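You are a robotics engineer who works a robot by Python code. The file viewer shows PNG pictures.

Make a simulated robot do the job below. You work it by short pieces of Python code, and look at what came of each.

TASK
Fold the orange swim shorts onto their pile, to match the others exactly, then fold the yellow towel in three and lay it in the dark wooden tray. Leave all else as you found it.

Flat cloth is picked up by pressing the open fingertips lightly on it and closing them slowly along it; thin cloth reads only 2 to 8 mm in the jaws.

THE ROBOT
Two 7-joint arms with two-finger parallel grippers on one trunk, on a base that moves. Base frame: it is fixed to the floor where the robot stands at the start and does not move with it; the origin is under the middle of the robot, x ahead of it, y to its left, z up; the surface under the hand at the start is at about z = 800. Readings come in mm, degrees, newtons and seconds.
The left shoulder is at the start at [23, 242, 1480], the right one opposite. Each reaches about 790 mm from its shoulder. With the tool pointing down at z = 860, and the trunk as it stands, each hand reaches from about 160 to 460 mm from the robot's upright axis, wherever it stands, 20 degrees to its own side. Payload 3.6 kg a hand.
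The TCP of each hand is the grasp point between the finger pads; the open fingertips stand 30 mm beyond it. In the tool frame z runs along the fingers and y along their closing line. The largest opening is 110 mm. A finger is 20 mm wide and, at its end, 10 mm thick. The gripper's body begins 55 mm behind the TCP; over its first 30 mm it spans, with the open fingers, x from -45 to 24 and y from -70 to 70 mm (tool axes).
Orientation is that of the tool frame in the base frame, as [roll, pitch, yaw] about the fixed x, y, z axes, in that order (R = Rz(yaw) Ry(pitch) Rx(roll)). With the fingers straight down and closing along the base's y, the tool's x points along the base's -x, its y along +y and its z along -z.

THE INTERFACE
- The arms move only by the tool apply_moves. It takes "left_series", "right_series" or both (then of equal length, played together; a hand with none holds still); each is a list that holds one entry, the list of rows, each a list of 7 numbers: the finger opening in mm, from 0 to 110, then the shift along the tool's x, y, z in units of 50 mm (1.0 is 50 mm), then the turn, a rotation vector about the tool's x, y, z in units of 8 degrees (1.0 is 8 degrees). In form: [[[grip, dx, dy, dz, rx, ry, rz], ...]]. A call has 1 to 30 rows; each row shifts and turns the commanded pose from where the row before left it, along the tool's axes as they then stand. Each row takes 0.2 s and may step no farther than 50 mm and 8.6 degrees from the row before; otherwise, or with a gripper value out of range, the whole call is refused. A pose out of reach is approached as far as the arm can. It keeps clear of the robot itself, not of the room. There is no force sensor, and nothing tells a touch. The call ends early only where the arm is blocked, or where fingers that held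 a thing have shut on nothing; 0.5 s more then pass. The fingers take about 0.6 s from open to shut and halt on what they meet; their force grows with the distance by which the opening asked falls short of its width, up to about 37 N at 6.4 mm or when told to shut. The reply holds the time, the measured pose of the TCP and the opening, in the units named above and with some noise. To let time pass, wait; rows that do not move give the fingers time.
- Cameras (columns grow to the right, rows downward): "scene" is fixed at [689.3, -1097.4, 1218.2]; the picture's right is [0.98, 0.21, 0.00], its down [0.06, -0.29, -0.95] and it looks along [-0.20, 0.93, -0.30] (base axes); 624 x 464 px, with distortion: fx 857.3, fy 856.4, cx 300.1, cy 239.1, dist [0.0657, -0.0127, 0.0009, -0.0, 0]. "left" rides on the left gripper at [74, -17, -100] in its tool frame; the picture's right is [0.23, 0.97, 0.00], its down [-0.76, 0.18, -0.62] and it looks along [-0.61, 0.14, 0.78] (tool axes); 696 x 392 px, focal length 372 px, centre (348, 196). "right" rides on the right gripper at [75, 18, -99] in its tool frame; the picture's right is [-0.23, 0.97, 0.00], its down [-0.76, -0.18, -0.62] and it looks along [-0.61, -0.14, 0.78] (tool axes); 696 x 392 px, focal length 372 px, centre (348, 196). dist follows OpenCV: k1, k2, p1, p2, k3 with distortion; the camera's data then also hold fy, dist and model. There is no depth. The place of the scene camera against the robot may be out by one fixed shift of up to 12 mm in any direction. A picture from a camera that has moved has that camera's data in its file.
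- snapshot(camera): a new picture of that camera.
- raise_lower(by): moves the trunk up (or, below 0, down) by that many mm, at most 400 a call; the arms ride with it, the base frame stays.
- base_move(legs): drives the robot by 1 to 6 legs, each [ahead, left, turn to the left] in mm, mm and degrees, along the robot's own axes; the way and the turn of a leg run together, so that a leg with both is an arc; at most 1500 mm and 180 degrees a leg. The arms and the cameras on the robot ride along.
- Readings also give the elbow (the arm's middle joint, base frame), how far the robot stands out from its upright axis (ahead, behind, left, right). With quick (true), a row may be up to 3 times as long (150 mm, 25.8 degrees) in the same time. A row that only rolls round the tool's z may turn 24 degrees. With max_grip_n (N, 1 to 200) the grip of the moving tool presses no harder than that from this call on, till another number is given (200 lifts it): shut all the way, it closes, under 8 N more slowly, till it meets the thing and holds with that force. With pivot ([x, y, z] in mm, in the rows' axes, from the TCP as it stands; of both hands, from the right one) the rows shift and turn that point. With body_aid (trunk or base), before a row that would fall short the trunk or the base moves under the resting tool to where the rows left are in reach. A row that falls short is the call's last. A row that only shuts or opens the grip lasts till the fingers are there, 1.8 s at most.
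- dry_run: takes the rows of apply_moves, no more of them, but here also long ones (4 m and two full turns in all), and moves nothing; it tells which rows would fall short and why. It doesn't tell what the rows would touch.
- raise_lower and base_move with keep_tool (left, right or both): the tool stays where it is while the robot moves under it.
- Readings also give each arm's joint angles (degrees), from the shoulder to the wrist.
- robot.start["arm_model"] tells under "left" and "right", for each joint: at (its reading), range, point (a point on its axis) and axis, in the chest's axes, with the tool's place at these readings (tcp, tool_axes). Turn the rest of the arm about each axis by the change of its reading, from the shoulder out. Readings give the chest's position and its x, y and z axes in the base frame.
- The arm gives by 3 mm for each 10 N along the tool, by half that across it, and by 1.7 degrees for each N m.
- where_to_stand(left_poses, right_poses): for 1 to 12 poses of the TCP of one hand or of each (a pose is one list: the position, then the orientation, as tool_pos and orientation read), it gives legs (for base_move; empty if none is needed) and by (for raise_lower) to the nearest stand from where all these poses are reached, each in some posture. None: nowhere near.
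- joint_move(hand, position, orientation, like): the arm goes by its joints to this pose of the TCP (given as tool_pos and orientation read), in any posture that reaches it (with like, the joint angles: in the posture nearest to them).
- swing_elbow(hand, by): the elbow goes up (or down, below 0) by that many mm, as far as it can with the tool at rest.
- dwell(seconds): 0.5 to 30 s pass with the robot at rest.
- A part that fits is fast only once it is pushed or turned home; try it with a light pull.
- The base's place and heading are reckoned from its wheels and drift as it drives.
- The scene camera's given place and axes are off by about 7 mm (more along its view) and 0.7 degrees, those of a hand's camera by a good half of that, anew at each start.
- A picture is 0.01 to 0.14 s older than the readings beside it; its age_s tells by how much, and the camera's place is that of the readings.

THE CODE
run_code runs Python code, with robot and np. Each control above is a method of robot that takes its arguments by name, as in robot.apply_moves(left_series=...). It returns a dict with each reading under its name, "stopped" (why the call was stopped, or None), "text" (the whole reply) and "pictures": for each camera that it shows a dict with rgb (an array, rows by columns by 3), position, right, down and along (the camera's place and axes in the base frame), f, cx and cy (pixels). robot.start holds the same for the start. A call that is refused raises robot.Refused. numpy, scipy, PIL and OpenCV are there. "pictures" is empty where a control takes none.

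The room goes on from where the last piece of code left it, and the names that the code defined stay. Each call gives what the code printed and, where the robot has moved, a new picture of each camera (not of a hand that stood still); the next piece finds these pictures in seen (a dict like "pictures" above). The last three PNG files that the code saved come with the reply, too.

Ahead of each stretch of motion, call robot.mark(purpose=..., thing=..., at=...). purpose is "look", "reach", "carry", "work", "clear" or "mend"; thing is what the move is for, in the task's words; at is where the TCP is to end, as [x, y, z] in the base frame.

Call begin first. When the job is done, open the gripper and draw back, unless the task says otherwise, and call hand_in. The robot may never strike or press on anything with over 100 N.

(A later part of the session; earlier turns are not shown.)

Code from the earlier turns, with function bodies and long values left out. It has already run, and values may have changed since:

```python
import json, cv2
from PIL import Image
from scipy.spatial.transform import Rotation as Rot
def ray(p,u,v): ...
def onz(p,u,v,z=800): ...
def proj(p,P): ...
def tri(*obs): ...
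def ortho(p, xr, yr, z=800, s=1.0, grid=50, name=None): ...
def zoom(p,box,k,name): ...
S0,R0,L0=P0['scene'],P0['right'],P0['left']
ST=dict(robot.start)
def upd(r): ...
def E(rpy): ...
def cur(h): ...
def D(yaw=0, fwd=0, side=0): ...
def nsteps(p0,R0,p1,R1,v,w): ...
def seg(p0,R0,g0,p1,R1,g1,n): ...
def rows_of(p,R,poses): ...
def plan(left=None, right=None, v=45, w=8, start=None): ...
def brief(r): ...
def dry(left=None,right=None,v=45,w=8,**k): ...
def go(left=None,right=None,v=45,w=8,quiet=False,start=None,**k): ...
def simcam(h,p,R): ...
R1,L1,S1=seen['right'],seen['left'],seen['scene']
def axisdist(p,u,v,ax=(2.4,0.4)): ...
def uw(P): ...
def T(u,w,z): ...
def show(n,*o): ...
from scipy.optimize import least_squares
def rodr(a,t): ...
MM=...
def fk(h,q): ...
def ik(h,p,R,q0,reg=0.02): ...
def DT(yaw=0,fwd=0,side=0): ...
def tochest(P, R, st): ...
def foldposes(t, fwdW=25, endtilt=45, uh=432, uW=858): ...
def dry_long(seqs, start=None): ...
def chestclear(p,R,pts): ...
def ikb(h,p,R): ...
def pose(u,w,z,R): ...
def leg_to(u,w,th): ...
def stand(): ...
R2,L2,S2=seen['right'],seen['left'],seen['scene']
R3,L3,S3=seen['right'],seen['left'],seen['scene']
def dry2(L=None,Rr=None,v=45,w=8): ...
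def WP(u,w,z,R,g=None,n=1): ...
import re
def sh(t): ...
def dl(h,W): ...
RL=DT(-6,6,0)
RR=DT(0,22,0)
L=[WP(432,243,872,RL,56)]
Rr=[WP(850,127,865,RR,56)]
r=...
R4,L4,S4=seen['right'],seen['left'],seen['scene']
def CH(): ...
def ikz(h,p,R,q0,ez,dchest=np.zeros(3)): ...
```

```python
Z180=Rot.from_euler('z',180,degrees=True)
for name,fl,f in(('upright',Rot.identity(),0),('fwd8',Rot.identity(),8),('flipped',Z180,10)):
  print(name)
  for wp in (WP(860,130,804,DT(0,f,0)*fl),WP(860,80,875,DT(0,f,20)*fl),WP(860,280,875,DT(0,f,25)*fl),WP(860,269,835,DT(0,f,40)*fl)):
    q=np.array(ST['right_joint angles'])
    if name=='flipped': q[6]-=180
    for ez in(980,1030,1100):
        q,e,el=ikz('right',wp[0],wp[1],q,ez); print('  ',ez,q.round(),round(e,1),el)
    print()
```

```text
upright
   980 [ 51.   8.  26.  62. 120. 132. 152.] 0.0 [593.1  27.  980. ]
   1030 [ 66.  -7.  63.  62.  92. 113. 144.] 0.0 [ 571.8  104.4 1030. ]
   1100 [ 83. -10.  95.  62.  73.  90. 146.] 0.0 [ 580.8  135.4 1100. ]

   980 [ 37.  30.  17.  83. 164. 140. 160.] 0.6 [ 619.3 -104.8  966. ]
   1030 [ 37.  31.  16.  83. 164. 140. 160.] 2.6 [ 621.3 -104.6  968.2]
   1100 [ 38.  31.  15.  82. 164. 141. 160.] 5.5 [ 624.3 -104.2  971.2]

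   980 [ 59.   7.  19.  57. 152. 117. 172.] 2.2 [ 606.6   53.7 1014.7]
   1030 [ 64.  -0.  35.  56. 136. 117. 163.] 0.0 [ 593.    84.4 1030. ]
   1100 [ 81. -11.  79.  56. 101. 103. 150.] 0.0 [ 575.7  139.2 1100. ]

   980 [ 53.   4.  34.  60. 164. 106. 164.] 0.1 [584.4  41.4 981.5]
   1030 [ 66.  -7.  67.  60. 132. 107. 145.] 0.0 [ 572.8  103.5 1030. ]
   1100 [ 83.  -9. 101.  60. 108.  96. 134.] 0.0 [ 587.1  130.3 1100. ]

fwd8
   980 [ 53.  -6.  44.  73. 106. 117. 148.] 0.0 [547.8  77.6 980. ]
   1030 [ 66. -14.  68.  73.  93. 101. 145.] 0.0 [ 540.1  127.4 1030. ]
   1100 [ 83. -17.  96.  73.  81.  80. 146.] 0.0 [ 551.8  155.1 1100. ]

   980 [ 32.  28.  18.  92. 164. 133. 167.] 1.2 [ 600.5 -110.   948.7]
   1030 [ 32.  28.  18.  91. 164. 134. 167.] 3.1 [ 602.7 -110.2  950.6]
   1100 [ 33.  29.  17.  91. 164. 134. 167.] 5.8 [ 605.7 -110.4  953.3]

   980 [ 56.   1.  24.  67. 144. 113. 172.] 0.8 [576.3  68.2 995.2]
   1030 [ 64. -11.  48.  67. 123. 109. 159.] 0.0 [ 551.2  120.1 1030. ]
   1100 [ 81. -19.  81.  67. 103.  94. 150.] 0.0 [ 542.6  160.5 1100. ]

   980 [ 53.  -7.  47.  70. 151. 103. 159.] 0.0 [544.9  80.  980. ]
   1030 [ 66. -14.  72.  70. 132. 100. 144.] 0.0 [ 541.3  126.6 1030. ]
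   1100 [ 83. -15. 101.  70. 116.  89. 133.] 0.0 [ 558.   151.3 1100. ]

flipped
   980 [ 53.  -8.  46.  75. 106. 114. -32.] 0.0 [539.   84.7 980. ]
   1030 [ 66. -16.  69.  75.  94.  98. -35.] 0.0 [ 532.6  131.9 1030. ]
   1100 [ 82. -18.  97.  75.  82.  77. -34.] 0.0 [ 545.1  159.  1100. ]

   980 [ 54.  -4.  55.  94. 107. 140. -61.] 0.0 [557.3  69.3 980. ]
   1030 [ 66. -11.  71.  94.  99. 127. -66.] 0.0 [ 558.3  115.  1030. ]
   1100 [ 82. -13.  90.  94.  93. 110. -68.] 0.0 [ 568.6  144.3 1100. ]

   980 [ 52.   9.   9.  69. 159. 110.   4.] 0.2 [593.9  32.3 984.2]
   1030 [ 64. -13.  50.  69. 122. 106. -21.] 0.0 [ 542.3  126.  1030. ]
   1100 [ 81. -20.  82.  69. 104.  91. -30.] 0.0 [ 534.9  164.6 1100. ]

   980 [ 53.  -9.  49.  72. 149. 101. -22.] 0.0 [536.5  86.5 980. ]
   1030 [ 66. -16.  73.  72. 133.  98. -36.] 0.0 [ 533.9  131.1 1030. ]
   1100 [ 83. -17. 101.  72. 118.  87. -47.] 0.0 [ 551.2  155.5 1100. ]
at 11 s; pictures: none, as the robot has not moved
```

```python
def toolcam(h): return simcam(h,np.zeros(3),Rot.identity())
def onplane(p,u,v,ax,val):
    o,d=ray(p,u,v); return (o+d*(val-o[ax])/d[ax]).round(1)
print('body ends',onplane(toolcam('right'),72,289,2,-55),onplane(toolcam('right'),652,195,2,-55))
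for h in('left','right'): print(h,proj(toolcam(h),[[10,-28,30],[10,28,30],[-10,-28,30],[-10,28,30]]).round(1))
show('parasol',(L3,434,234),(L2,390,75.5))
CMD={'left':(L[0][0],L[0][1]),'right':(Rr[0][0],Rr[0][1])}
def mv(L=None,Rr=None,v=45,w=8,**k):
    # like go, but from the last commanded pose
    r=go(L,Rr,v,w,quiet=True,start=CMD,**k); _,poses=plan(L,Rr,v,w,CMD)
    print('t',r['t'],'stopped',r['stopped'])
    for h in poses:
        CMD[h]=poses[h][-1][:2]; p,R=cur(h)
        print(' ',h,'tip uw',uw(p+R.apply([0,0,30])),'err',uw(p-CMD[h][0]),round(np.degrees((R.inv()*CMD[h][1]).magnitude()),1),'gap',ST[h+'_finger_gap'],'elbow',uw(ST[h+'_elbow']).round(),'q',np.round(ST[h+'_joint angles']))
        if r['stopped']: CMD[h]=(p,R)
    return r
def sync():
    for h in('left','right'): CMD[h]=cur(h)
RR=DT(0,0,0)
L=[WP(431,252,835,RL,52,3),WP(431,254,812,RL,52,3)]; Rr=[WP(858,133,835,RR,52,3),WP(858,133,812,RR,52,3)]
r=dry(L,Rr)
if 'every row' in r['text']: r=mv(L,Rr)
```

```text
body ends [ 31.  -45.8 -55. ] [ 30.7  54.7 -55. ]
left [[280.3 104.8]
 [422.  135. ]
 [274.6 149.6]
 [405.7 175.3]]
right [[272.1 139. ]
 [413.7 109. ]
 [288.5 179. ]
 [419.6 153.5]]
parasol [582.1 248.6 924.5] [1.5, 1.5] uw [517.7 364.2 924.5]
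6 rows: every row is in reach
t 12.8 stopped None
  left tip uw [429.9 253.7 810.9] err [-1.  -0.2 -1.1] 0.3 gap 52.9 elbow [ 221.  467. 1099.] q [  83.   11. -105.  108.   91.  -88.   75.]
  right tip uw [858.6 133.7 813. ] err [0.5 0.6 1. ] 0.3 gap 52.9 elbow [594.  25. 980.] q [ 51.   8.  24.  64. 120. 134. 151.]
at 13 s; pictures: scene, right, left
```

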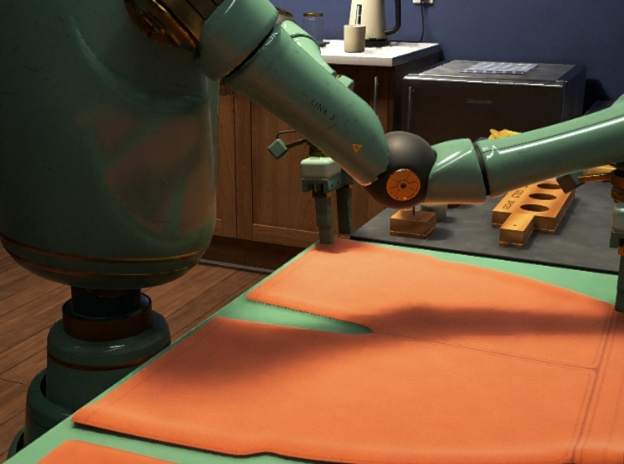

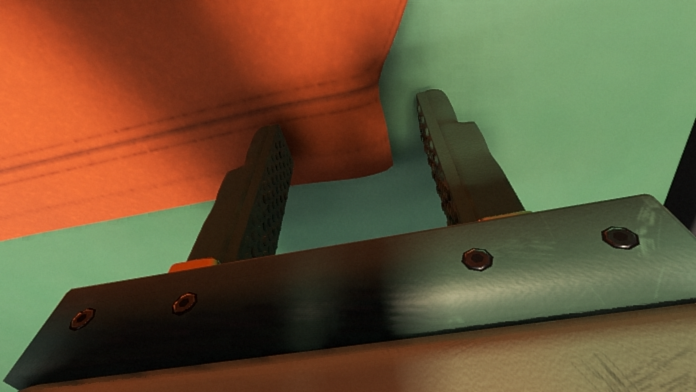

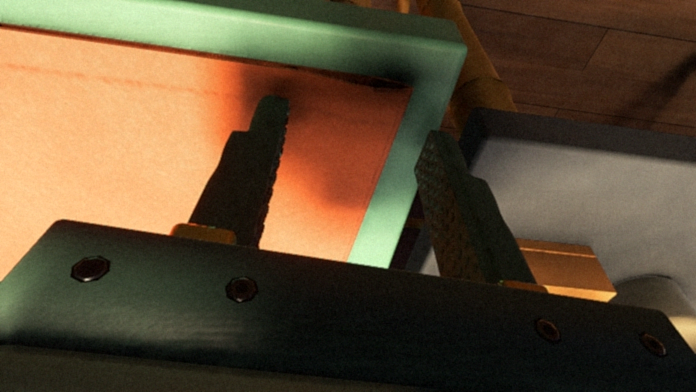

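```python
def sheet(items,name,k=6,sz=70):
    ims=[]
    for p,u,v in items:
        a=np.asarray(Image.fromarray(p['rgb']).crop((u-sz//2,v-sz//2,u+sz//2,v+sz//2)).resize((sz*k,sz*k),Image.BICUBIC)).astype(float)
        a=(255*(a/255)**0.55).astype(np.uint8).copy()
        for i in range(0,sz,10):
            cv2.putText(a,str(u-sz//2+i),(i*k+1,10),0,0.35,(255,255,255),1); cv2.line(a,(i*k+k//2,12),(i*k+k//2,20),(255,255,255),1)
            cv2.putText(a,str(v-sz//2+i),(1,i*k+k//2+12),0,0.35,(255,255,255),1); cv2.line(a,(22,i*k+k//2),(32,i*k+k//2),(255,255,255),1)
        ims.append(a)
    while len(ims)%4: ims.append(np.zeros_like(ims[0]))
    Image.fromarray(np.vstack([np.hstack(ims[i:i+4]) for i in range(0,len(ims),4)])).save(name)
R5,L5,S5=seen['right'],seen['left'],seen['scene']
sheet([(R3,215,160),(R3,505,100),(R4,280,145),(R4,430,115),(L1,200,105),(L1,495,165),(L4,275,120),(L4,435,150)],'z1.png',5,80)
```

```text
at 13 s; pictures: z1.png
```

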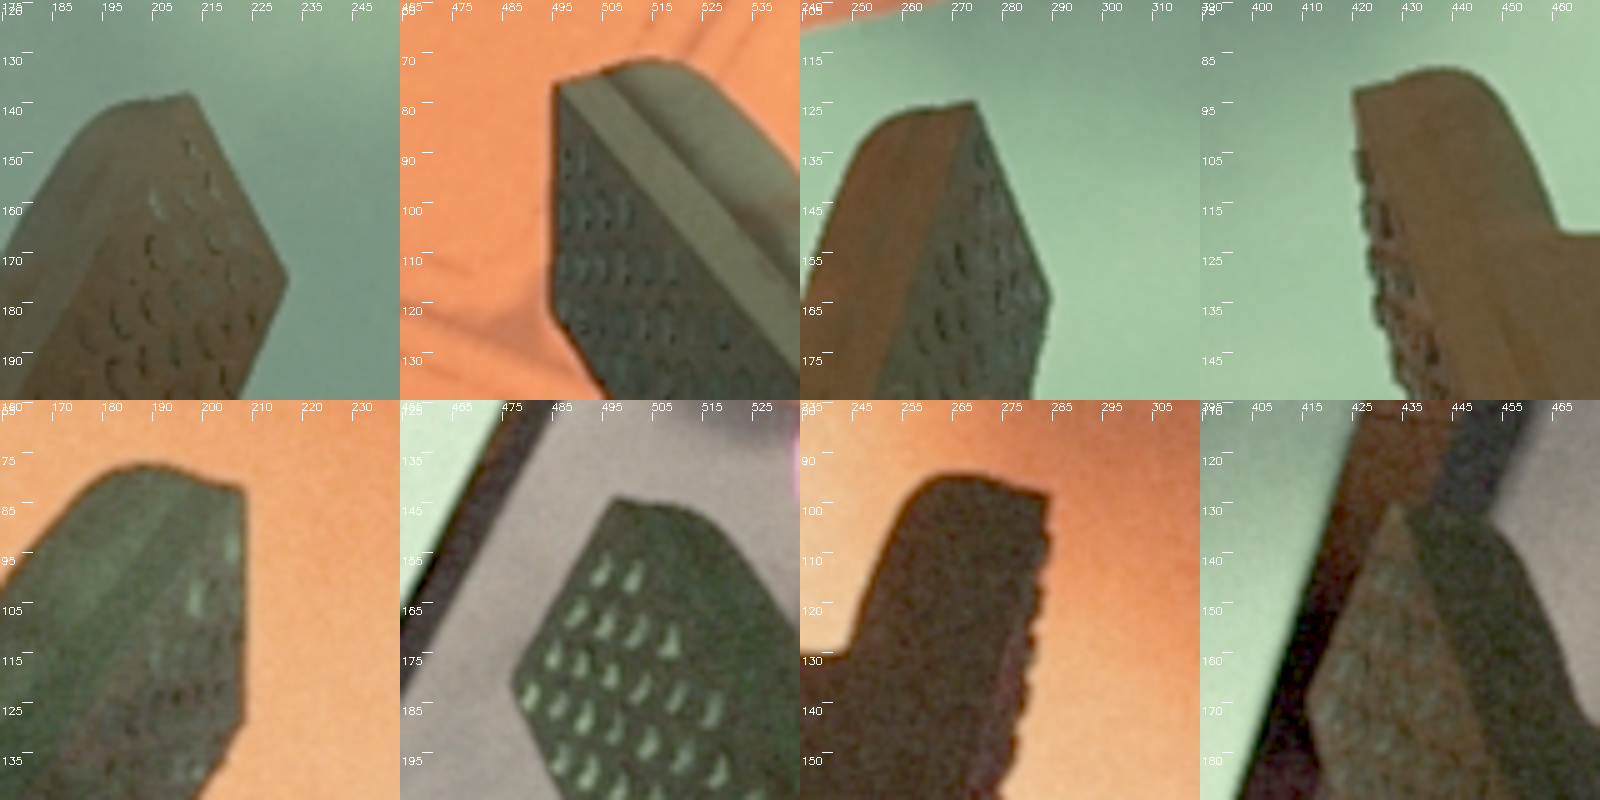

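```python
OBS={'right':[([10,-55,30],(213,138)),([-10,-55,30],(232.5,176)),([10,55,30],(495,76.5)),([-10,55,30],(494,121.5)),([10,-28,30],(274.5,124.5)),([-10,-28,30],(290,163.5)),([10,28,30],(420,92.5))],
 'left':[([10,-55,30],(208.5,82)),([-10,-55,30],(208.5,129)),([10,55,30],(497.5,143.5)),([-10,55,30],(476.5,181.5)),([10,-28,30],(284.5,98.5)),([10,28,30],(433,130)),([-10,28,30],(415.5,169.5))]}
# nominal mount from the told camera data
MOUNT={}
for h,p in(('left',L5),('right',R5)):
    P,R=cur(h); MOUNT[h]=dict(position=R.inv().apply(p['position']-P),right=R.inv().apply(p['right']),down=R.inv().apply(p['down']),along=R.inv().apply(p['along']),f=p['f'],cx=348,cy=196)
CAL={}
def adj(c,x):
    c=dict(c); B=np.array([c['right'],c['down'],c['along']]).T; Q=Rot.from_rotvec(B@np.radians(x[3:6]))
    c['position']=np.array(c['position'])+B@x[:3]
    for k in('right','down','along'): c[k]=Q.apply(c[k])
    return c
for h in OBS:
    f=lambda x: np.r_[np.concatenate([proj(adj(MOUNT[h],x),P)-uv for P,uv in OBS[h]])/0.8,x[:3]/3,x[3:]/0.3]
    r=least_squares(f,np.zeros(6)); CAL[h]=r.x; print(h,r.x.round(2),np.abs(r.fun[:14]).max().round(2),MOUNT[h]['position'].round(1))
def C(h,p): return adj(p,CAL[h])
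cL=lambda p:C('left',p); cR=lambda p:C('right',p)
show('crotch',(cR(R0),508.3,160.2),(cL(L1),285.3,88.5))
show('left hem',(cL(L0),453,261),(cL(L1),518.5,19))
show('table corner',(cL(L0),475,250),(cL(L1),533.5,9))
show('pile wb right',(cR(R0),50,270.5),(cR(R1),350.5,202.5))
show('pile wb left',(cR(R1),465.8,175),(cL(L1),63,116))
show('wbL',(cR(R4),386,78),(cR(R5),393,166)); show('wbL',(cR(R4),386,78),(cL(L2),130,96));show('wbR',(cR(R2),279,21),(cR(R3),197,82))
show('hem',(cL(L4),421,27),(cL(L5),413,86))
print(uw(onz(cL(L5),467,48,800)),uw(onz(cL(L5),383,157,806)))
```

```text
right [-0.83  4.55  1.53 -0.35 -0.05  0.2 ] 3.24 [ 75.   17.1 -99.1]
left [-1.93  0.16  6.14 -0.27 -0.22  0.15] 2.1 [  74.2  -17.4 -101. ]
crotch [ 573.4 -171.6  798.7] [1.9, 1.9] uw [596.5 -48.6 798.7]
left hem [461.7 177.3 802.9] [0.6, 0.6] uw [414.7 269.4 802.9]
table corner [449.8 197.5 795.3] [0.0, 0.0] uw [398.9 286.7 795.3]
pile wb right [ 592.8 -726.2  828.3] [1.0, 1.0] uw [ 730.8 -587.1  828.3]
pile wb left [ 619.2 -539.2  826.5] [1.7, 1.7] uw [ 717.8 -398.7  826.5]
wbL [891.3 -39.8 812. ] [0.8, 0.8] uw [880.1 146.4 812. ]
wbL [904.9 -42.2 796.9] [1.3, 1.3] uw [893.9 146.9 796.9]
wbR [ 821.4 -424.5  801. ] [1.9, 1.9] uw [ 891.7 -244.4  801. ]
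hem [461.9 181.6 795.1] [0.5, 0.5] uw [414.  273.7 795.1]
[395.1 288.2 800. ] [441.9 267.2 806. ]
at 13 s; pictures: none, as the robot has not moved
```

```python
zl=zr=812; base={h:(cur(h)[0]-CMD[h][0])[2] for h in CMD}; done={'left':False,'right':False}
for i in range(5):
    if not done['left']: zl-=(7 if i==0 else 3)
    if not done['right']: zr-=(8 if i==0 else 3)
    r=mv([WP(433,252,zl,RL,None,2)],[WP(860,133,zr,RR,None,2)])
    for h in done:
        d=(cur(h)[0]-CMD[h][0])[2]-base[h]; print('   give',h,round(d,1))
        if d>1.2: done[h]=True
    if all(done.values()) or r['stopped']: break
print(zl,zr)
```

```text
t 13.7 stopped None
  left tip uw [432.5 252.1 804.3] err [-0.4  0.3 -0.7] 0.4 gap 52.9 elbow [ 223.  465. 1094.] q [  82.   11. -105.  107.   91.  -88.   74.]
  right tip uw [860.5 133.5 804.8] err [0.3 0.5 0.8] 0.3 gap 52.9 elbow [593.  27. 981.] q [ 51.   8.  25.  62. 120. 131. 153.]
   give left 0.4
   give right -0.2
t 14.4 stopped None
  left tip uw [432.1 252.1 803.5] err [-0.8  0.3  1.5] 0.4 gap 52.9 elbow [ 222.  464. 1093.] q [  82.   11. -105.  107.   90.  -88.   74.]
  right tip uw [860.  133.8 801.8] err [-0.2  0.8  0.8] 0.4 gap 52.9 elbow [592.  28. 980.] q [ 51.   8.  25.  62. 121. 130. 153.]
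   give left 2.6
   give right -0.2
t 15.3 stopped None
  left tip uw [432.  252.  803.4] err [-0.8  0.3  1.4] 0.5 gap 52.9 elbow [ 222.  464. 1093.] q [  82.   11. -105.  107.   90.  -88.   74.]
  right tip uw [860.  133.9 799.6] err [-0.2  0.9  1.6] 0.4 gap 53.2 elbow [592.  29. 980.] q [ 51.   8.  26.  62. 121. 130. 154.]
   give left 2.5
   give right 0.6
t 15.8 stopped None
  left tip uw [431.9 252.  803.5] err [-1.   0.3  1.5] 0.5 gap 52.9 elbow [ 222.  464. 1093.] q [  82.   11. -105.  107.   90.  -88.   74.]
  right tip uw [860.3 133.9 799.2] err [0.  0.9 4.2] 0.5 gap 53.2 elbow [592.  29. 981.] q [ 52.   8.  26.  61. 121. 129. 154.]
   give left 2.6
   give right 3.2
802 795
at 16 s; pictures: scene, right, left
```

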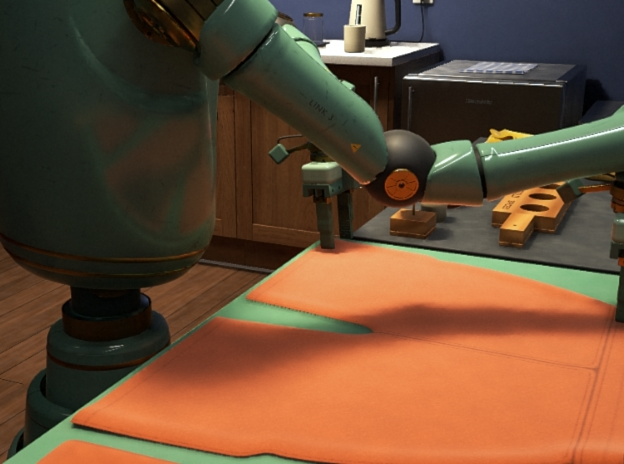

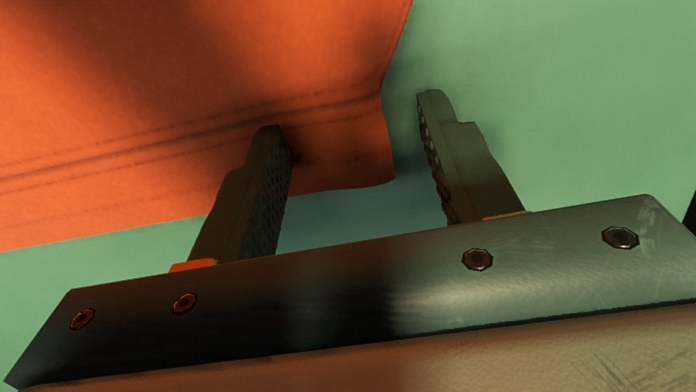

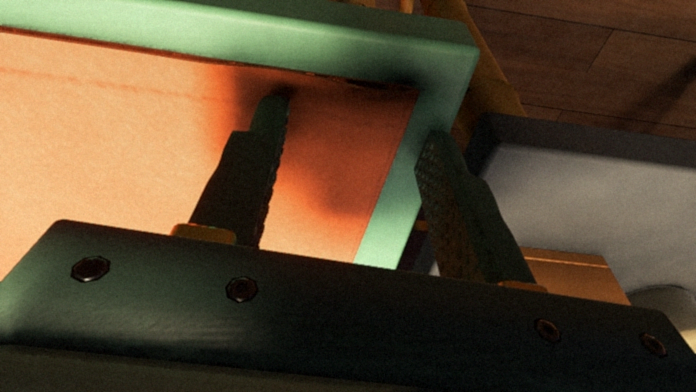

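```python
robot.mark(purpose='reach',thing='orange swim shorts',at=list(T(431,229,833).round()))
r=mv([WP(431,229,802.5,RL,0,8),(None,None,0,2)],[WP(860,110,797,RR,0,8),(None,None,0,2)])
```

```text
t 17.9 stopped None
  left tip uw [430.9 229.8 804. ] err [-0.3  0.8  1.5] 0.4 gap 5.4 elbow [ 235.  454. 1092.] q [  82.    8. -106.  108.   89.  -89.   79.]
  right tip uw [859.5 112.4 801.2] err [-0.7  2.1  4.2] 0.7 gap 8.4 elbow [591.  11. 969.] q [ 48.  10.  25.  66. 122. 134. 150.]
at 18 s; pictures: scene, right, left
```

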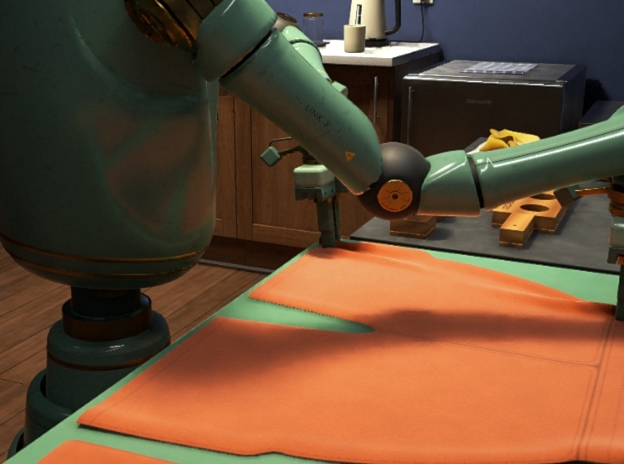

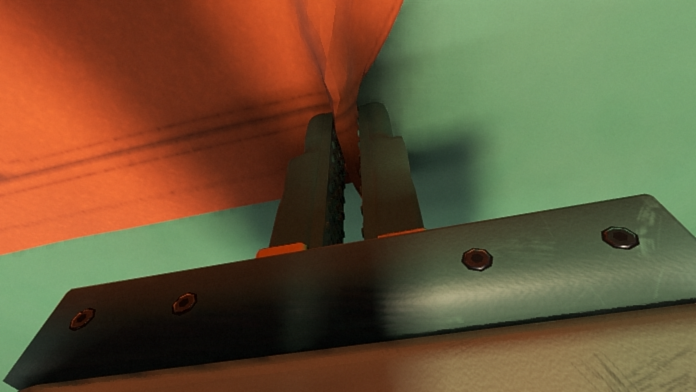

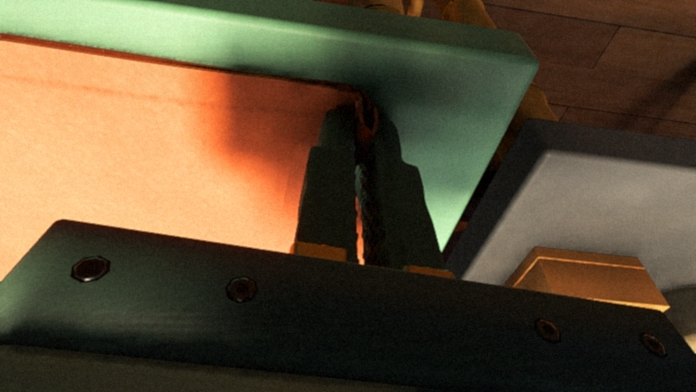

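```python
L=[WP(433,212,880,DT(-4,2,0)),WP(438,160,968,DT(0,-3,0))]; Rr=[WP(858,102,838,DT(0,0,0)),WP(855,78,876,DT(0,0,6))]
r=dry(L,Rr,v=25)
if 'every row' in r['text']:
    robot.mark(purpose='work',thing='orange swim shorts',at=list(T(435,-316,860).round()))
    r=mv(L,Rr,v=25)
```

```text
9 rows: every row is in reach
t 20.2 stopped None
  left tip uw [437.9 159.5 967.9] err [-0.  -0.4 -0.1] 0.3 gap 4.9 elbow [ 297.  404. 1227.] q [ 106.   -7.  -96.  105.  130. -100.   94.]
  right tip uw [855.   77.8 877. ] err [-0.1 -0.2  1. ] 0.3 gap 8.1 elbow [621. -64. 971.] q [ 43.  25.  14.  82. 126. 163. 138.]
at 20 s; pictures: scene, right, left
```

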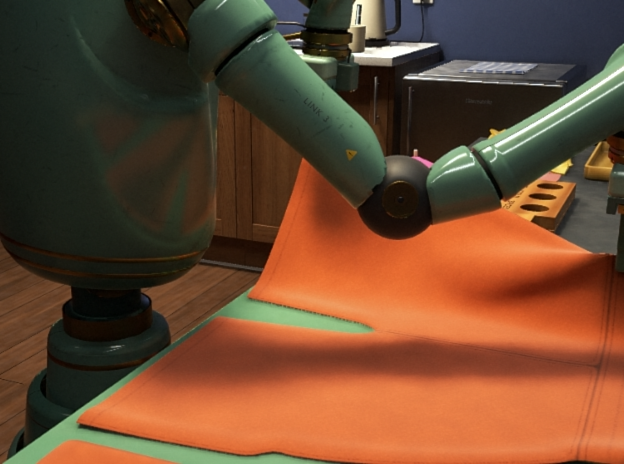

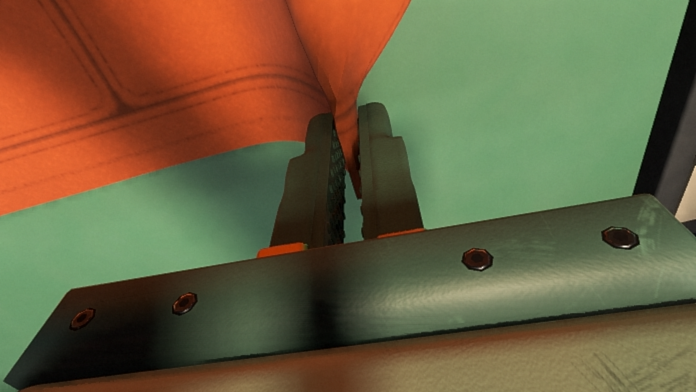

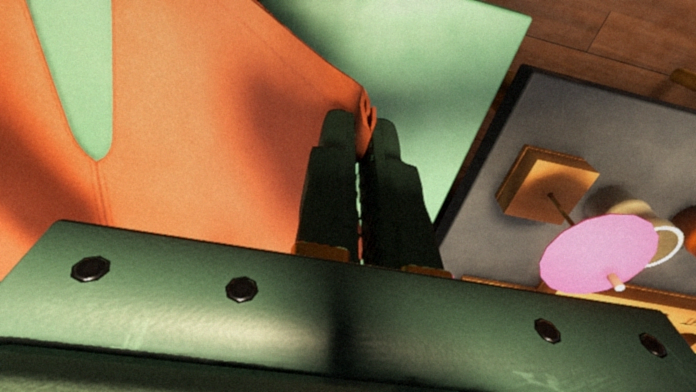

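```python
R6,L6,S6=seen['right'],seen['left'],seen['scene']
print('crotch',uw(onz(cL(L6),97,160,803)),'wbC',uw(onz(cR(R6),123,107,806)),'tbl corner',uw(onz(cL(L6),532,16,800)))
def bmove(legs,**k):
    old={h:cur(h) for h in CMD}
    r=upd(robot.base_move(legs=legs,**k)); 
    for h in CMD:
        p,R=cur(h); Q=R*old[h][1].inv()
        CMD[h]=(p+Q.apply(CMD[h][0]-old[h][0]),Q*CMD[h][1]) if not k.get('keep_tool') else (p,R)
        print(' ',h,'tip uw',uw(p+R.apply([0,0,30])),ST[h+'_orientation'],'gap',ST[h+'_finger_gap'],'elbow',uw(ST[h+'_elbow']).round(),'q',np.round(ST[h+'_joint angles']))
    print('t',r['t'],'stopped',r['stopped'],'stand',stand(),'chest',ST['chest position'],ST['stands out']); return r
(u0,w0),th=stand()
r=bmove([leg_to(u0,w0-250,th)])
```

```text
crotch [591.4 -40.5 803. ] wbC [844.3 -40.2 806. ] tbl corner [394.8 286.3 800. ]
  left tip uw [434.5 -91.6 967.6] [-179.8, -3.2, 168.1] gap 4.9 elbow [ 294.  152. 1227.] q [ 106.   -7.  -96.  105.  130. -100.   94.]
  right tip uw [ 852.  -172.4  877. ] [174.0, 0.2, 168.1] gap 8.1 elbow [ 618. -315.  972.] q [ 43.  25.  14.  82. 126. 163. 138.]
t 23.0 stopped None stand (array([ 168.1, -244.2]), 47.4) chest [156.8, -242.1, 1189.8] [570.0, 300.0, 300.0, 520.0]
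at 23 s; pictures: scene, right, left
```

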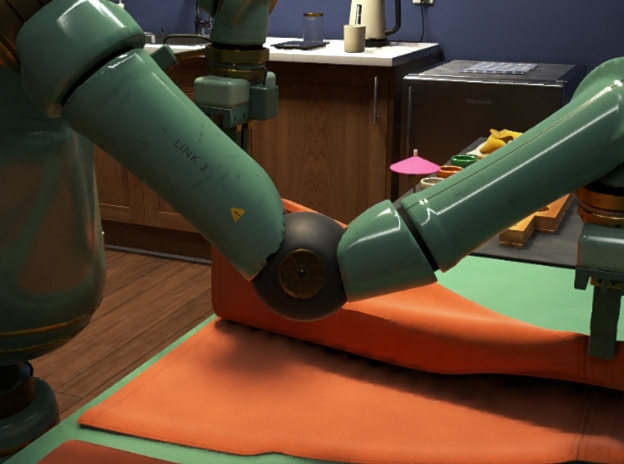

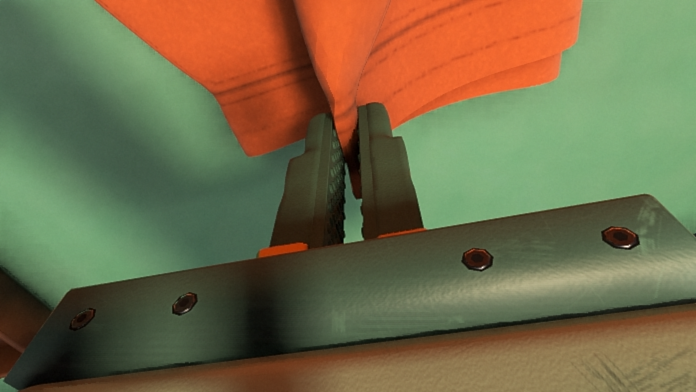

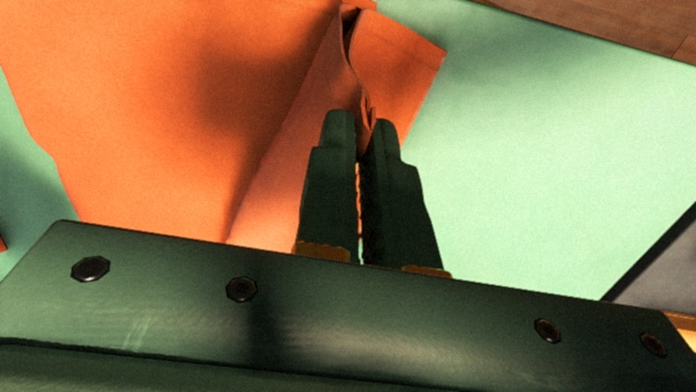

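```python
R7,L7,S7=seen['right'],seen['left'],seen['scene']
print('wbR',uw(onz(cR(R7),249,157,804)),'wb seam R',uw(onz(cR(R7),216,96,804)),'loop',uw(onz(cR(R7),558,78,806)),uw(onz(cR(R7),577,45,820)))
print('notch',uw(onz(cL(L7),54,157,806)),'edge',uw(onz(cL(L7),0,68,806)),'loop hem',uw(onz(cL(L7),447,52,812)))
print('scene: right hem corner before/after',uw(onz(S1,72,420,808)),uw(onz(S7,77,422,808)),'notch',uw(onz(S1,265,452,808)),uw(onz(S7,270,451,808)))
def tipnow(h): p,R=cur(h); return uw(p+R.apply([0,0,30]))
for s_ in(200,220):
  for tl,tr in((30,35),(30,45),(38,45)):
    a=tipnow('left'); b=tipnow('right')
    print(s_,tl,tr,dl('left',[WP(a[0],a[1]+s_,a[2],cur('left')[1]),WP(433,-230+s_,930,DT(2,-3,15)),WP(431,-318+s_,835,DT(6,0,tl))]),'|',dl('right',[WP(b[0],b[1]+s_,b[2],cur('right')[1]),WP(855,-190+s_,860,DT(0,0,25)),WP(858,-200+s_,832,DT(0,0,tr))]))
```

```text
wbR [ 891.4 -239.6  804. ] wb seam R [ 849.3 -241.7  804. ] loop [891.4 -47.7 806. ] [867.8 -48.3 820. ]
notch [ 591.2 -326.5  806. ] edge [ 516.1 -349.4  806. ] loop hem [427.  -20.1 812. ]
scene: right hem corner before/after [ 404.9 -350.1  808. ] [ 411.6 -351.4  808. ] notch [ 598.2 -327.3  808. ] [ 601.5 -324.1  808. ]
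200 30 35 left hand would fall short: row 3 (row 3: the arm would meet the robot's body; short by 70.0 mm and 8.0 degrees; no clear posture reaches the last pose from here; it does with the base -100.0 mm ahead and 0.0 to the left; it does with the tool turned by [-10.0, 10.0, 5.0] degrees about the base axes) | every row is in reach
200 30 45 left hand would fall short: row 3 (row 3: the arm would meet the robot's body; short by 70.0 mm and 8.0 degrees; no clear posture reaches the last pose from here; it does with the base -100.0 mm ahead and 0.0 to the left; it does with the tool turned by [-10.0, 10.0, 5.0] degrees about the base axes) | every row is in reach
200 38 45 left hand would fall short: row 3 (row 3: the arm would meet the robot's body; short by 79.0 mm and 13.0 degrees; no clear posture reaches the last pose from here; it does with the base -71.0 mm ahead and -71.0 to the left; it does with the tool turned by [-15.0, 2.0, 0.0] degrees about the base axes) | every row is in reach
220 30 35 every row is in reach | right hand would fall short: row 1 (row 1: joint 7 at its end (1 is at the shoulder); short by 8.0 mm and 0.0 degrees; another posture of the arm reaches the last pose)
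220 30 45 every row is in reach | right hand would fall short: row 1 (row 1: joint 7 at its end (1 is at the shoulder); short by 8.0 mm and 0.0 degrees; another posture of the arm reaches the last pose)
220 38 45 left hand would fall short: row 3 (row 3: joint 2 at its end (1 is at the shoulder); short by 26.0 mm and 4.0 degrees; no clear posture reaches the last pose from here; it does with the base -100.0 mm ahead and 0.0 to the left; it does with the tool turned by [-15.0, 2.0, 0.0] degrees about the base axes) | right hand would fall short: row 1 (row 1: joint 7 at its end (1 is at the shoulder); short by 8.0 mm and 0.0 degrees; another posture of the arm reaches the last pose)
at 24 s; pictures: scene
```

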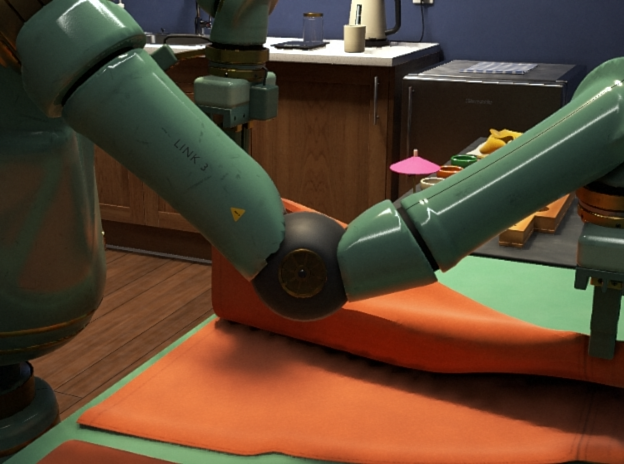

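```python
a=tipnow('left'); b=tipnow('right')
for s_ in(220,235):
  for yaw,t1 in((0,25),(8,25),(12,30)):
    print(s_,yaw,t1,dl('right',[WP(856,-180,868,DT(yaw,0,t1)),WP(856,-180+s_,868,DT(yaw,0,t1)),WP(864,-200+s_,830,DT(0,0,45))]))
  for tl in(30,35):
    print(s_,tl,dl('left',[WP(a[0],a[1]+s_,a[2],cur('left')[1]),WP(435,-220+s_,945,DT(2,-3,12)),WP(435,-285+s_,880,DT(4,-3,22)),WP(435,-317+s_,830,DT(6,0,tl))]))
```

```text
220 0 25 every row is in reach
220 8 25 every row is in reach
220 12 30 every row is in reach
220 30 every row is in reach
220 35 left hand would fall short: row 4 (row 4: joint 2, 6 at its end (1 is at the shoulder); short by 12.0 mm and 3.0 degrees; no clear posture reaches the last pose from here; it does with the base -100.0 mm ahead and 0.0 to the left; it does with the tool turned by [-15.0, 2.0, 0.0] degrees about the base axes)
235 0 25 every row is in reach
235 8 25 every row is in reach
235 12 30 every row is in reach
235 30 every row is in reach
235 35 every row is in reach
at 24 s; pictures: scene
```

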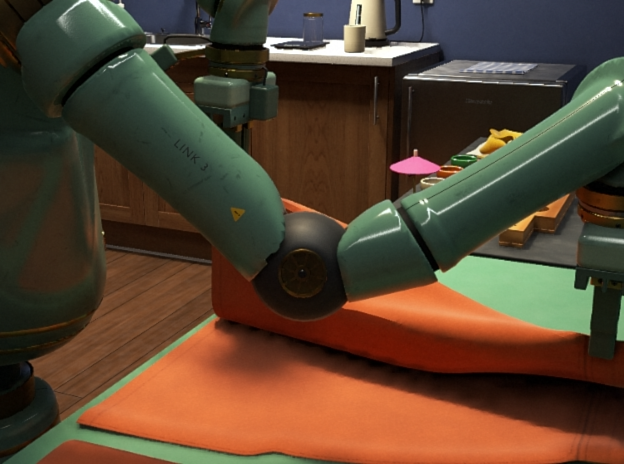

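```python
a=Image.fromarray((255*(R1['rgb']/255.)**0.7).astype(np.uint8)).crop((0,0,330,392)).resize((990,1176),Image.LANCZOS); a.save('z1.png')
for z in(0,780,800): print(z,uw(onz(cR(R1),139,0,z)),uw(onz(cR(R1),0,0,z)),uw(onz(cR(R1),236,205,z)))
```

```text
0 [  360.8 -1221.7     0. ] [  258.5 -1670.2     0. ] [ 1183.6 -1223.1     0. ]
780 [ 382.  -801.4  780. ] [ 339.4 -988.5  780. ] [ 725.2 -802.   780. ]
800 [ 382.6 -790.7  800. ] [ 341.5 -971.   800. ] [ 713.5 -791.2  800. ]
at 24 s; pictures: z1.png
```

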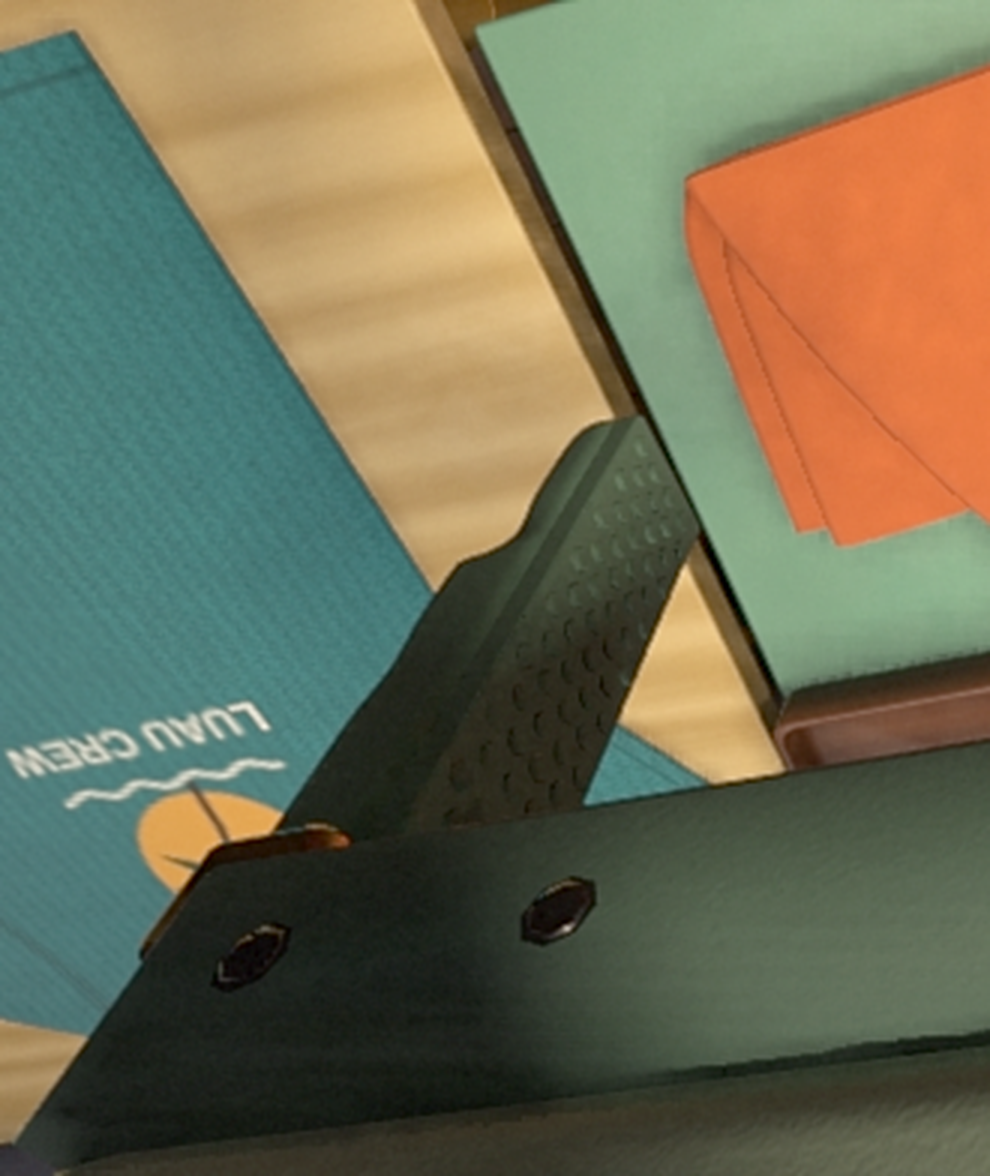

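```python
r=mv(None,[WP(856,-180,868,DT(4,0,27))])
(u0,w0),th=stand()
r=bmove([leg_to(u0,w0-233,th)],keep_tool='both')
```

```text
t 25.2 stopped None
  right tip uw [ 855.1 -181.1  869.6] err [-0.9 -1.2  1.6] 0.4 gap 8.4 elbow [ 595. -304.  953.] q [ 40.  18.  37.  83. 138. 154. 128.]
  left tip uw [435.3 -92.8 967.7] [-179.7, -3.2, 167.7] gap 4.9 elbow [ 181.   20. 1202.] q [ 102.   21.  -94.   97.  129. -109.   63.]
  right tip uw [ 855.2 -184.9  869.6] [153.1, 0.3, 171.7] gap 8.4 elbow [ 591. -391. 1051.] q [ 69.  -2.  42.  48. 134. 110. 161.]
t 30.6 stopped None stand (array([ 165.1, -475.9]), 46.6) chest [105.5, -469.2, 1189.8] [710.0, 300.0, 390.0, 430.0]
at 31 s; pictures: scene, right
```

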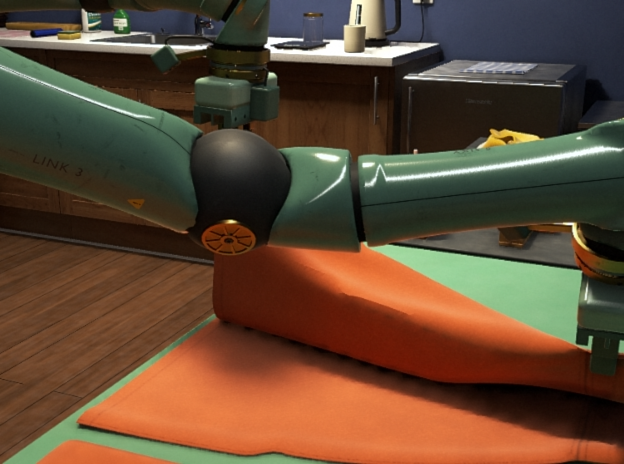

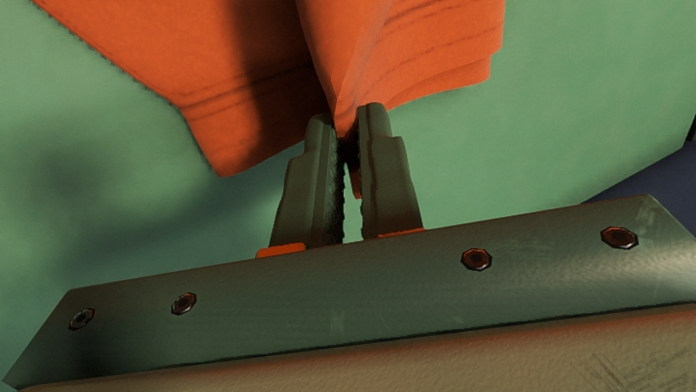

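```python
R8=seen['right']
print('wbR',uw(onz(cR(R8),219,177,804)),'seam',uw(onz(cR(R8),181,110,804)))
L=[WP(436,-215,950,DT(2,-3,12)),WP(436,-296,868,DT(5,-2,25))]; Rr=[WP(858,-188,860,DT(2,0,33)),WP(862,-196,845,DT(0,0,40))]
r=dry(L,Rr,v=28)
if 'every row' in r['text']: r=mv(L,Rr,v=28)
```

```text
wbR [ 888.3 -238.9  804. ] seam [ 847.7 -241.7  804. ]
10 rows: left hand would fall short: row 10 (row 10: the arm would meet the other arm; short by 11.0 mm and 1.0 degrees; another posture of the arm reaches the last pose; with body_aid the robot looks for a place from which the rows are in reach)
at 31 s; pictures: scene
```

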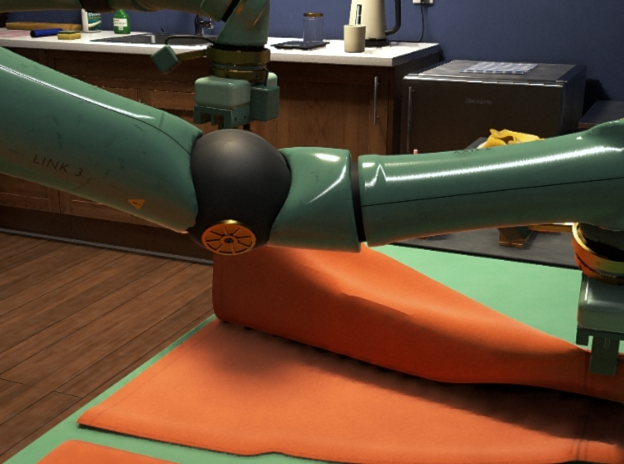

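```python
def dd(L,Rr,v=30):
    rows,_=plan(L,Rr,v,8,CMD); r=robot.dry_run(**{h+'_series':[x] for h,x in rows.items()}); return str(len(next(iter(rows.values()))))+' '+sh(r['text'])
for yr in(0,12,20):
  for tl,fw in((12,0),(20,0),(20,8),(28,8),(28,0)):
    L=[WP(436,-215,950,DT(2,0,tl*.3)),WP(436,-296,868,DT(5,fw*.6,tl*.7)),WP(436,-317,828,DT(6,fw,tl))]; Rr=[WP(858,-188,860,DT(yr,0,33)),WP(862,-196,845,DT(yr,0,40)),WP(864,-200,828,DT(yr,0,42))]
    print(yr,tl,fw,dd(L,Rr)[:260])
```

```text
0 12 0 11 every row is in reach
0 20 0 11 every row is in reach
0 20 8 11 every row is in reach
0 28 8 12 every row is in reach
0 28 0 12 every row is in reach
12 12 0 11 every row is in reach
12 20 0 11 every row is in reach
12 20 8 11 every row is in reach
12 28 8 12 every row is in reach
12 28 0 12 every row is in reach
20 12 0 11 right hand would fall short: row 9, 10, 11 (row 9: the arm is stretched; short by 7.0 mm and 2.0 degrees; the last pose is in reach with the trunk moved by -100.0 mm)
20 20 0 11 right hand would fall short: row 9, 10, 11 (row 9: the arm is stretched; short by 7.0 mm and 2.0 degrees; the last pose is in reach with the trunk moved by -100.0 mm)
20 20 8 11 right hand would fall short: row 9, 10, 11 (row 9: the arm is stretched; short by 7.0 mm and 2.0 degrees; the last pose is in reach with the trunk moved by -100.0 mm)
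20 28 8 12 right hand would fall short: row 10, 12 (row 10: the arm is stretched; short by 5.0 mm and 1.0 degrees; the last pose is in reach with the trunk moved by -100.0 mm)
20 28 0 12 right hand would fall short: row 10, 12 (row 10: the arm is stretched; short by 5.0 mm and 1.0 degrees; the last pose is in reach with the trunk moved by -100.0 mm)
at 31 s; pictures: scene
```

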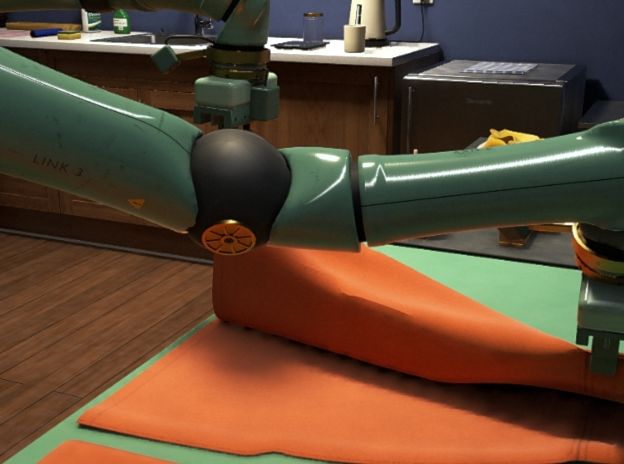

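```python
L=[WP(436,-215,950,DT(2,0,8)),WP(436,-298,866,DT(5,5,20))]; Rr=[WP(858,-188,860,DT(4,0,33)),WP(862,-196,845,DT(4,0,40))]
t_=dd(L,Rr,28); print(t_)
if 'every row' in t_: r=mv(L,Rr,v=28)
```

```text
10 every row is in reach
t 34.0 stopped None
  left tip uw [ 435.2 -298.4  866.1] err [-0.8 -0.4  0.1] 0.1 gap 4.9 elbow [ 324. -130. 1191.] q [ 101.  -18. -113.  104.  110. -102.  112.]
  right tip uw [ 862.3 -195.8  845.3] err [0.3 0.3 0.3] 0.3 gap 8.4 elbow [ 591. -399. 1039.] q [ 67.  -2.  58.  49. 139. 105. 150.]
at 34 s; pictures: scene, right, left
```

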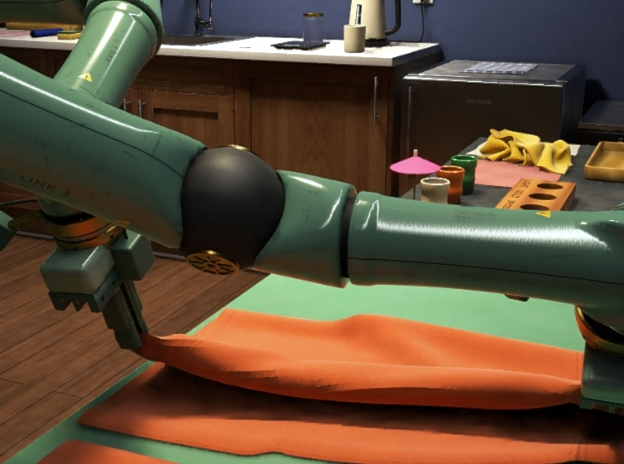

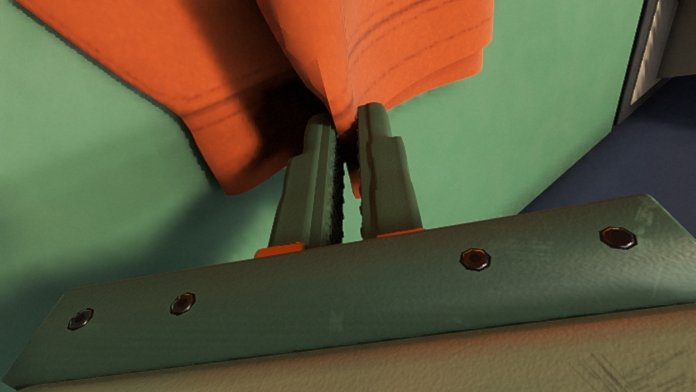

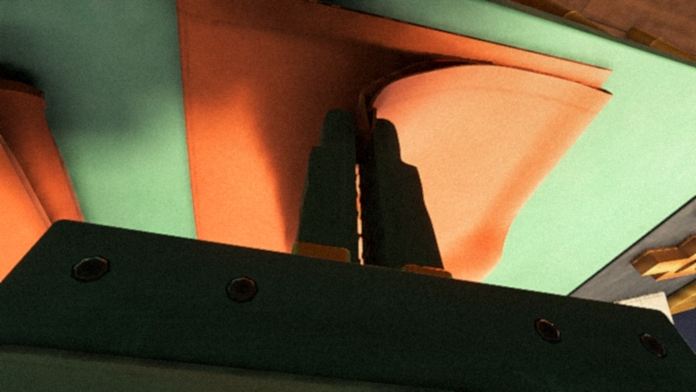

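```python
R9,L9,S9=seen['right'],seen['left'],seen['scene']
print('lower inner hem',uw(onz(cL(L9),611,70,804)),'upper inner hem',uw(onz(cL(L9),613,93,810)),'lower side edge',uw(onz(cL(L9),177,5,805)),uw(onz(cL(L9),185,110,805)),uw(onz(cL(L9),195,235,805)),'lower hem',uw(onz(cL(L9),320,2,806)),uw(onz(cL(L9),480,38,806)),'upper hem',uw(onz(cL(L9),520,70,812)))
print('wbR',uw(onz(cR(R9),227,196,804)),'loop',uw(onz(cR(R9),482,72,804)),uw(onz(cR(R9),492,42,818)))
def orthoT(p,ur,wr,z=800,s=1.0,grid=50,name=None,gam=1.0):
    q=dict(p); Z=Rot.from_euler('z',12,degrees=True)
    for k in('position','right','down','along'): q[k]=Z.apply(np.array(p[k],float))
    if gam!=1: q['rgb']=(255*(p['rgb']/255.)**gam).astype(np.uint8)
    return ortho(q,ur,wr,z,s,grid,name)
_=orthoT(cL(L9),(370,640),(-450,0),807,3,50,'o_l.png',0.7)
zoom(S9,(40,280,624,464),2.6,'z1.png')
```

```text
lower inner hem [408.9 -86.1 804. ] upper inner hem [421.9 -74.8 810. ] lower side edge [ 421.3 -359.4  805. ] [ 469.4 -355.6  805. ] [ 564.5 -347.8  805. ] lower hem [ 408.  -302.9  806. ] [ 407.4 -210.   806. ] upper hem [ 417.9 -175.3  812. ]
wbR [ 886.6 -240.9  804. ] loop [895.4 -47.5 804. ] [870.8 -58.8 818. ]
at 34 s; pictures: o_l.png, z1.png
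```

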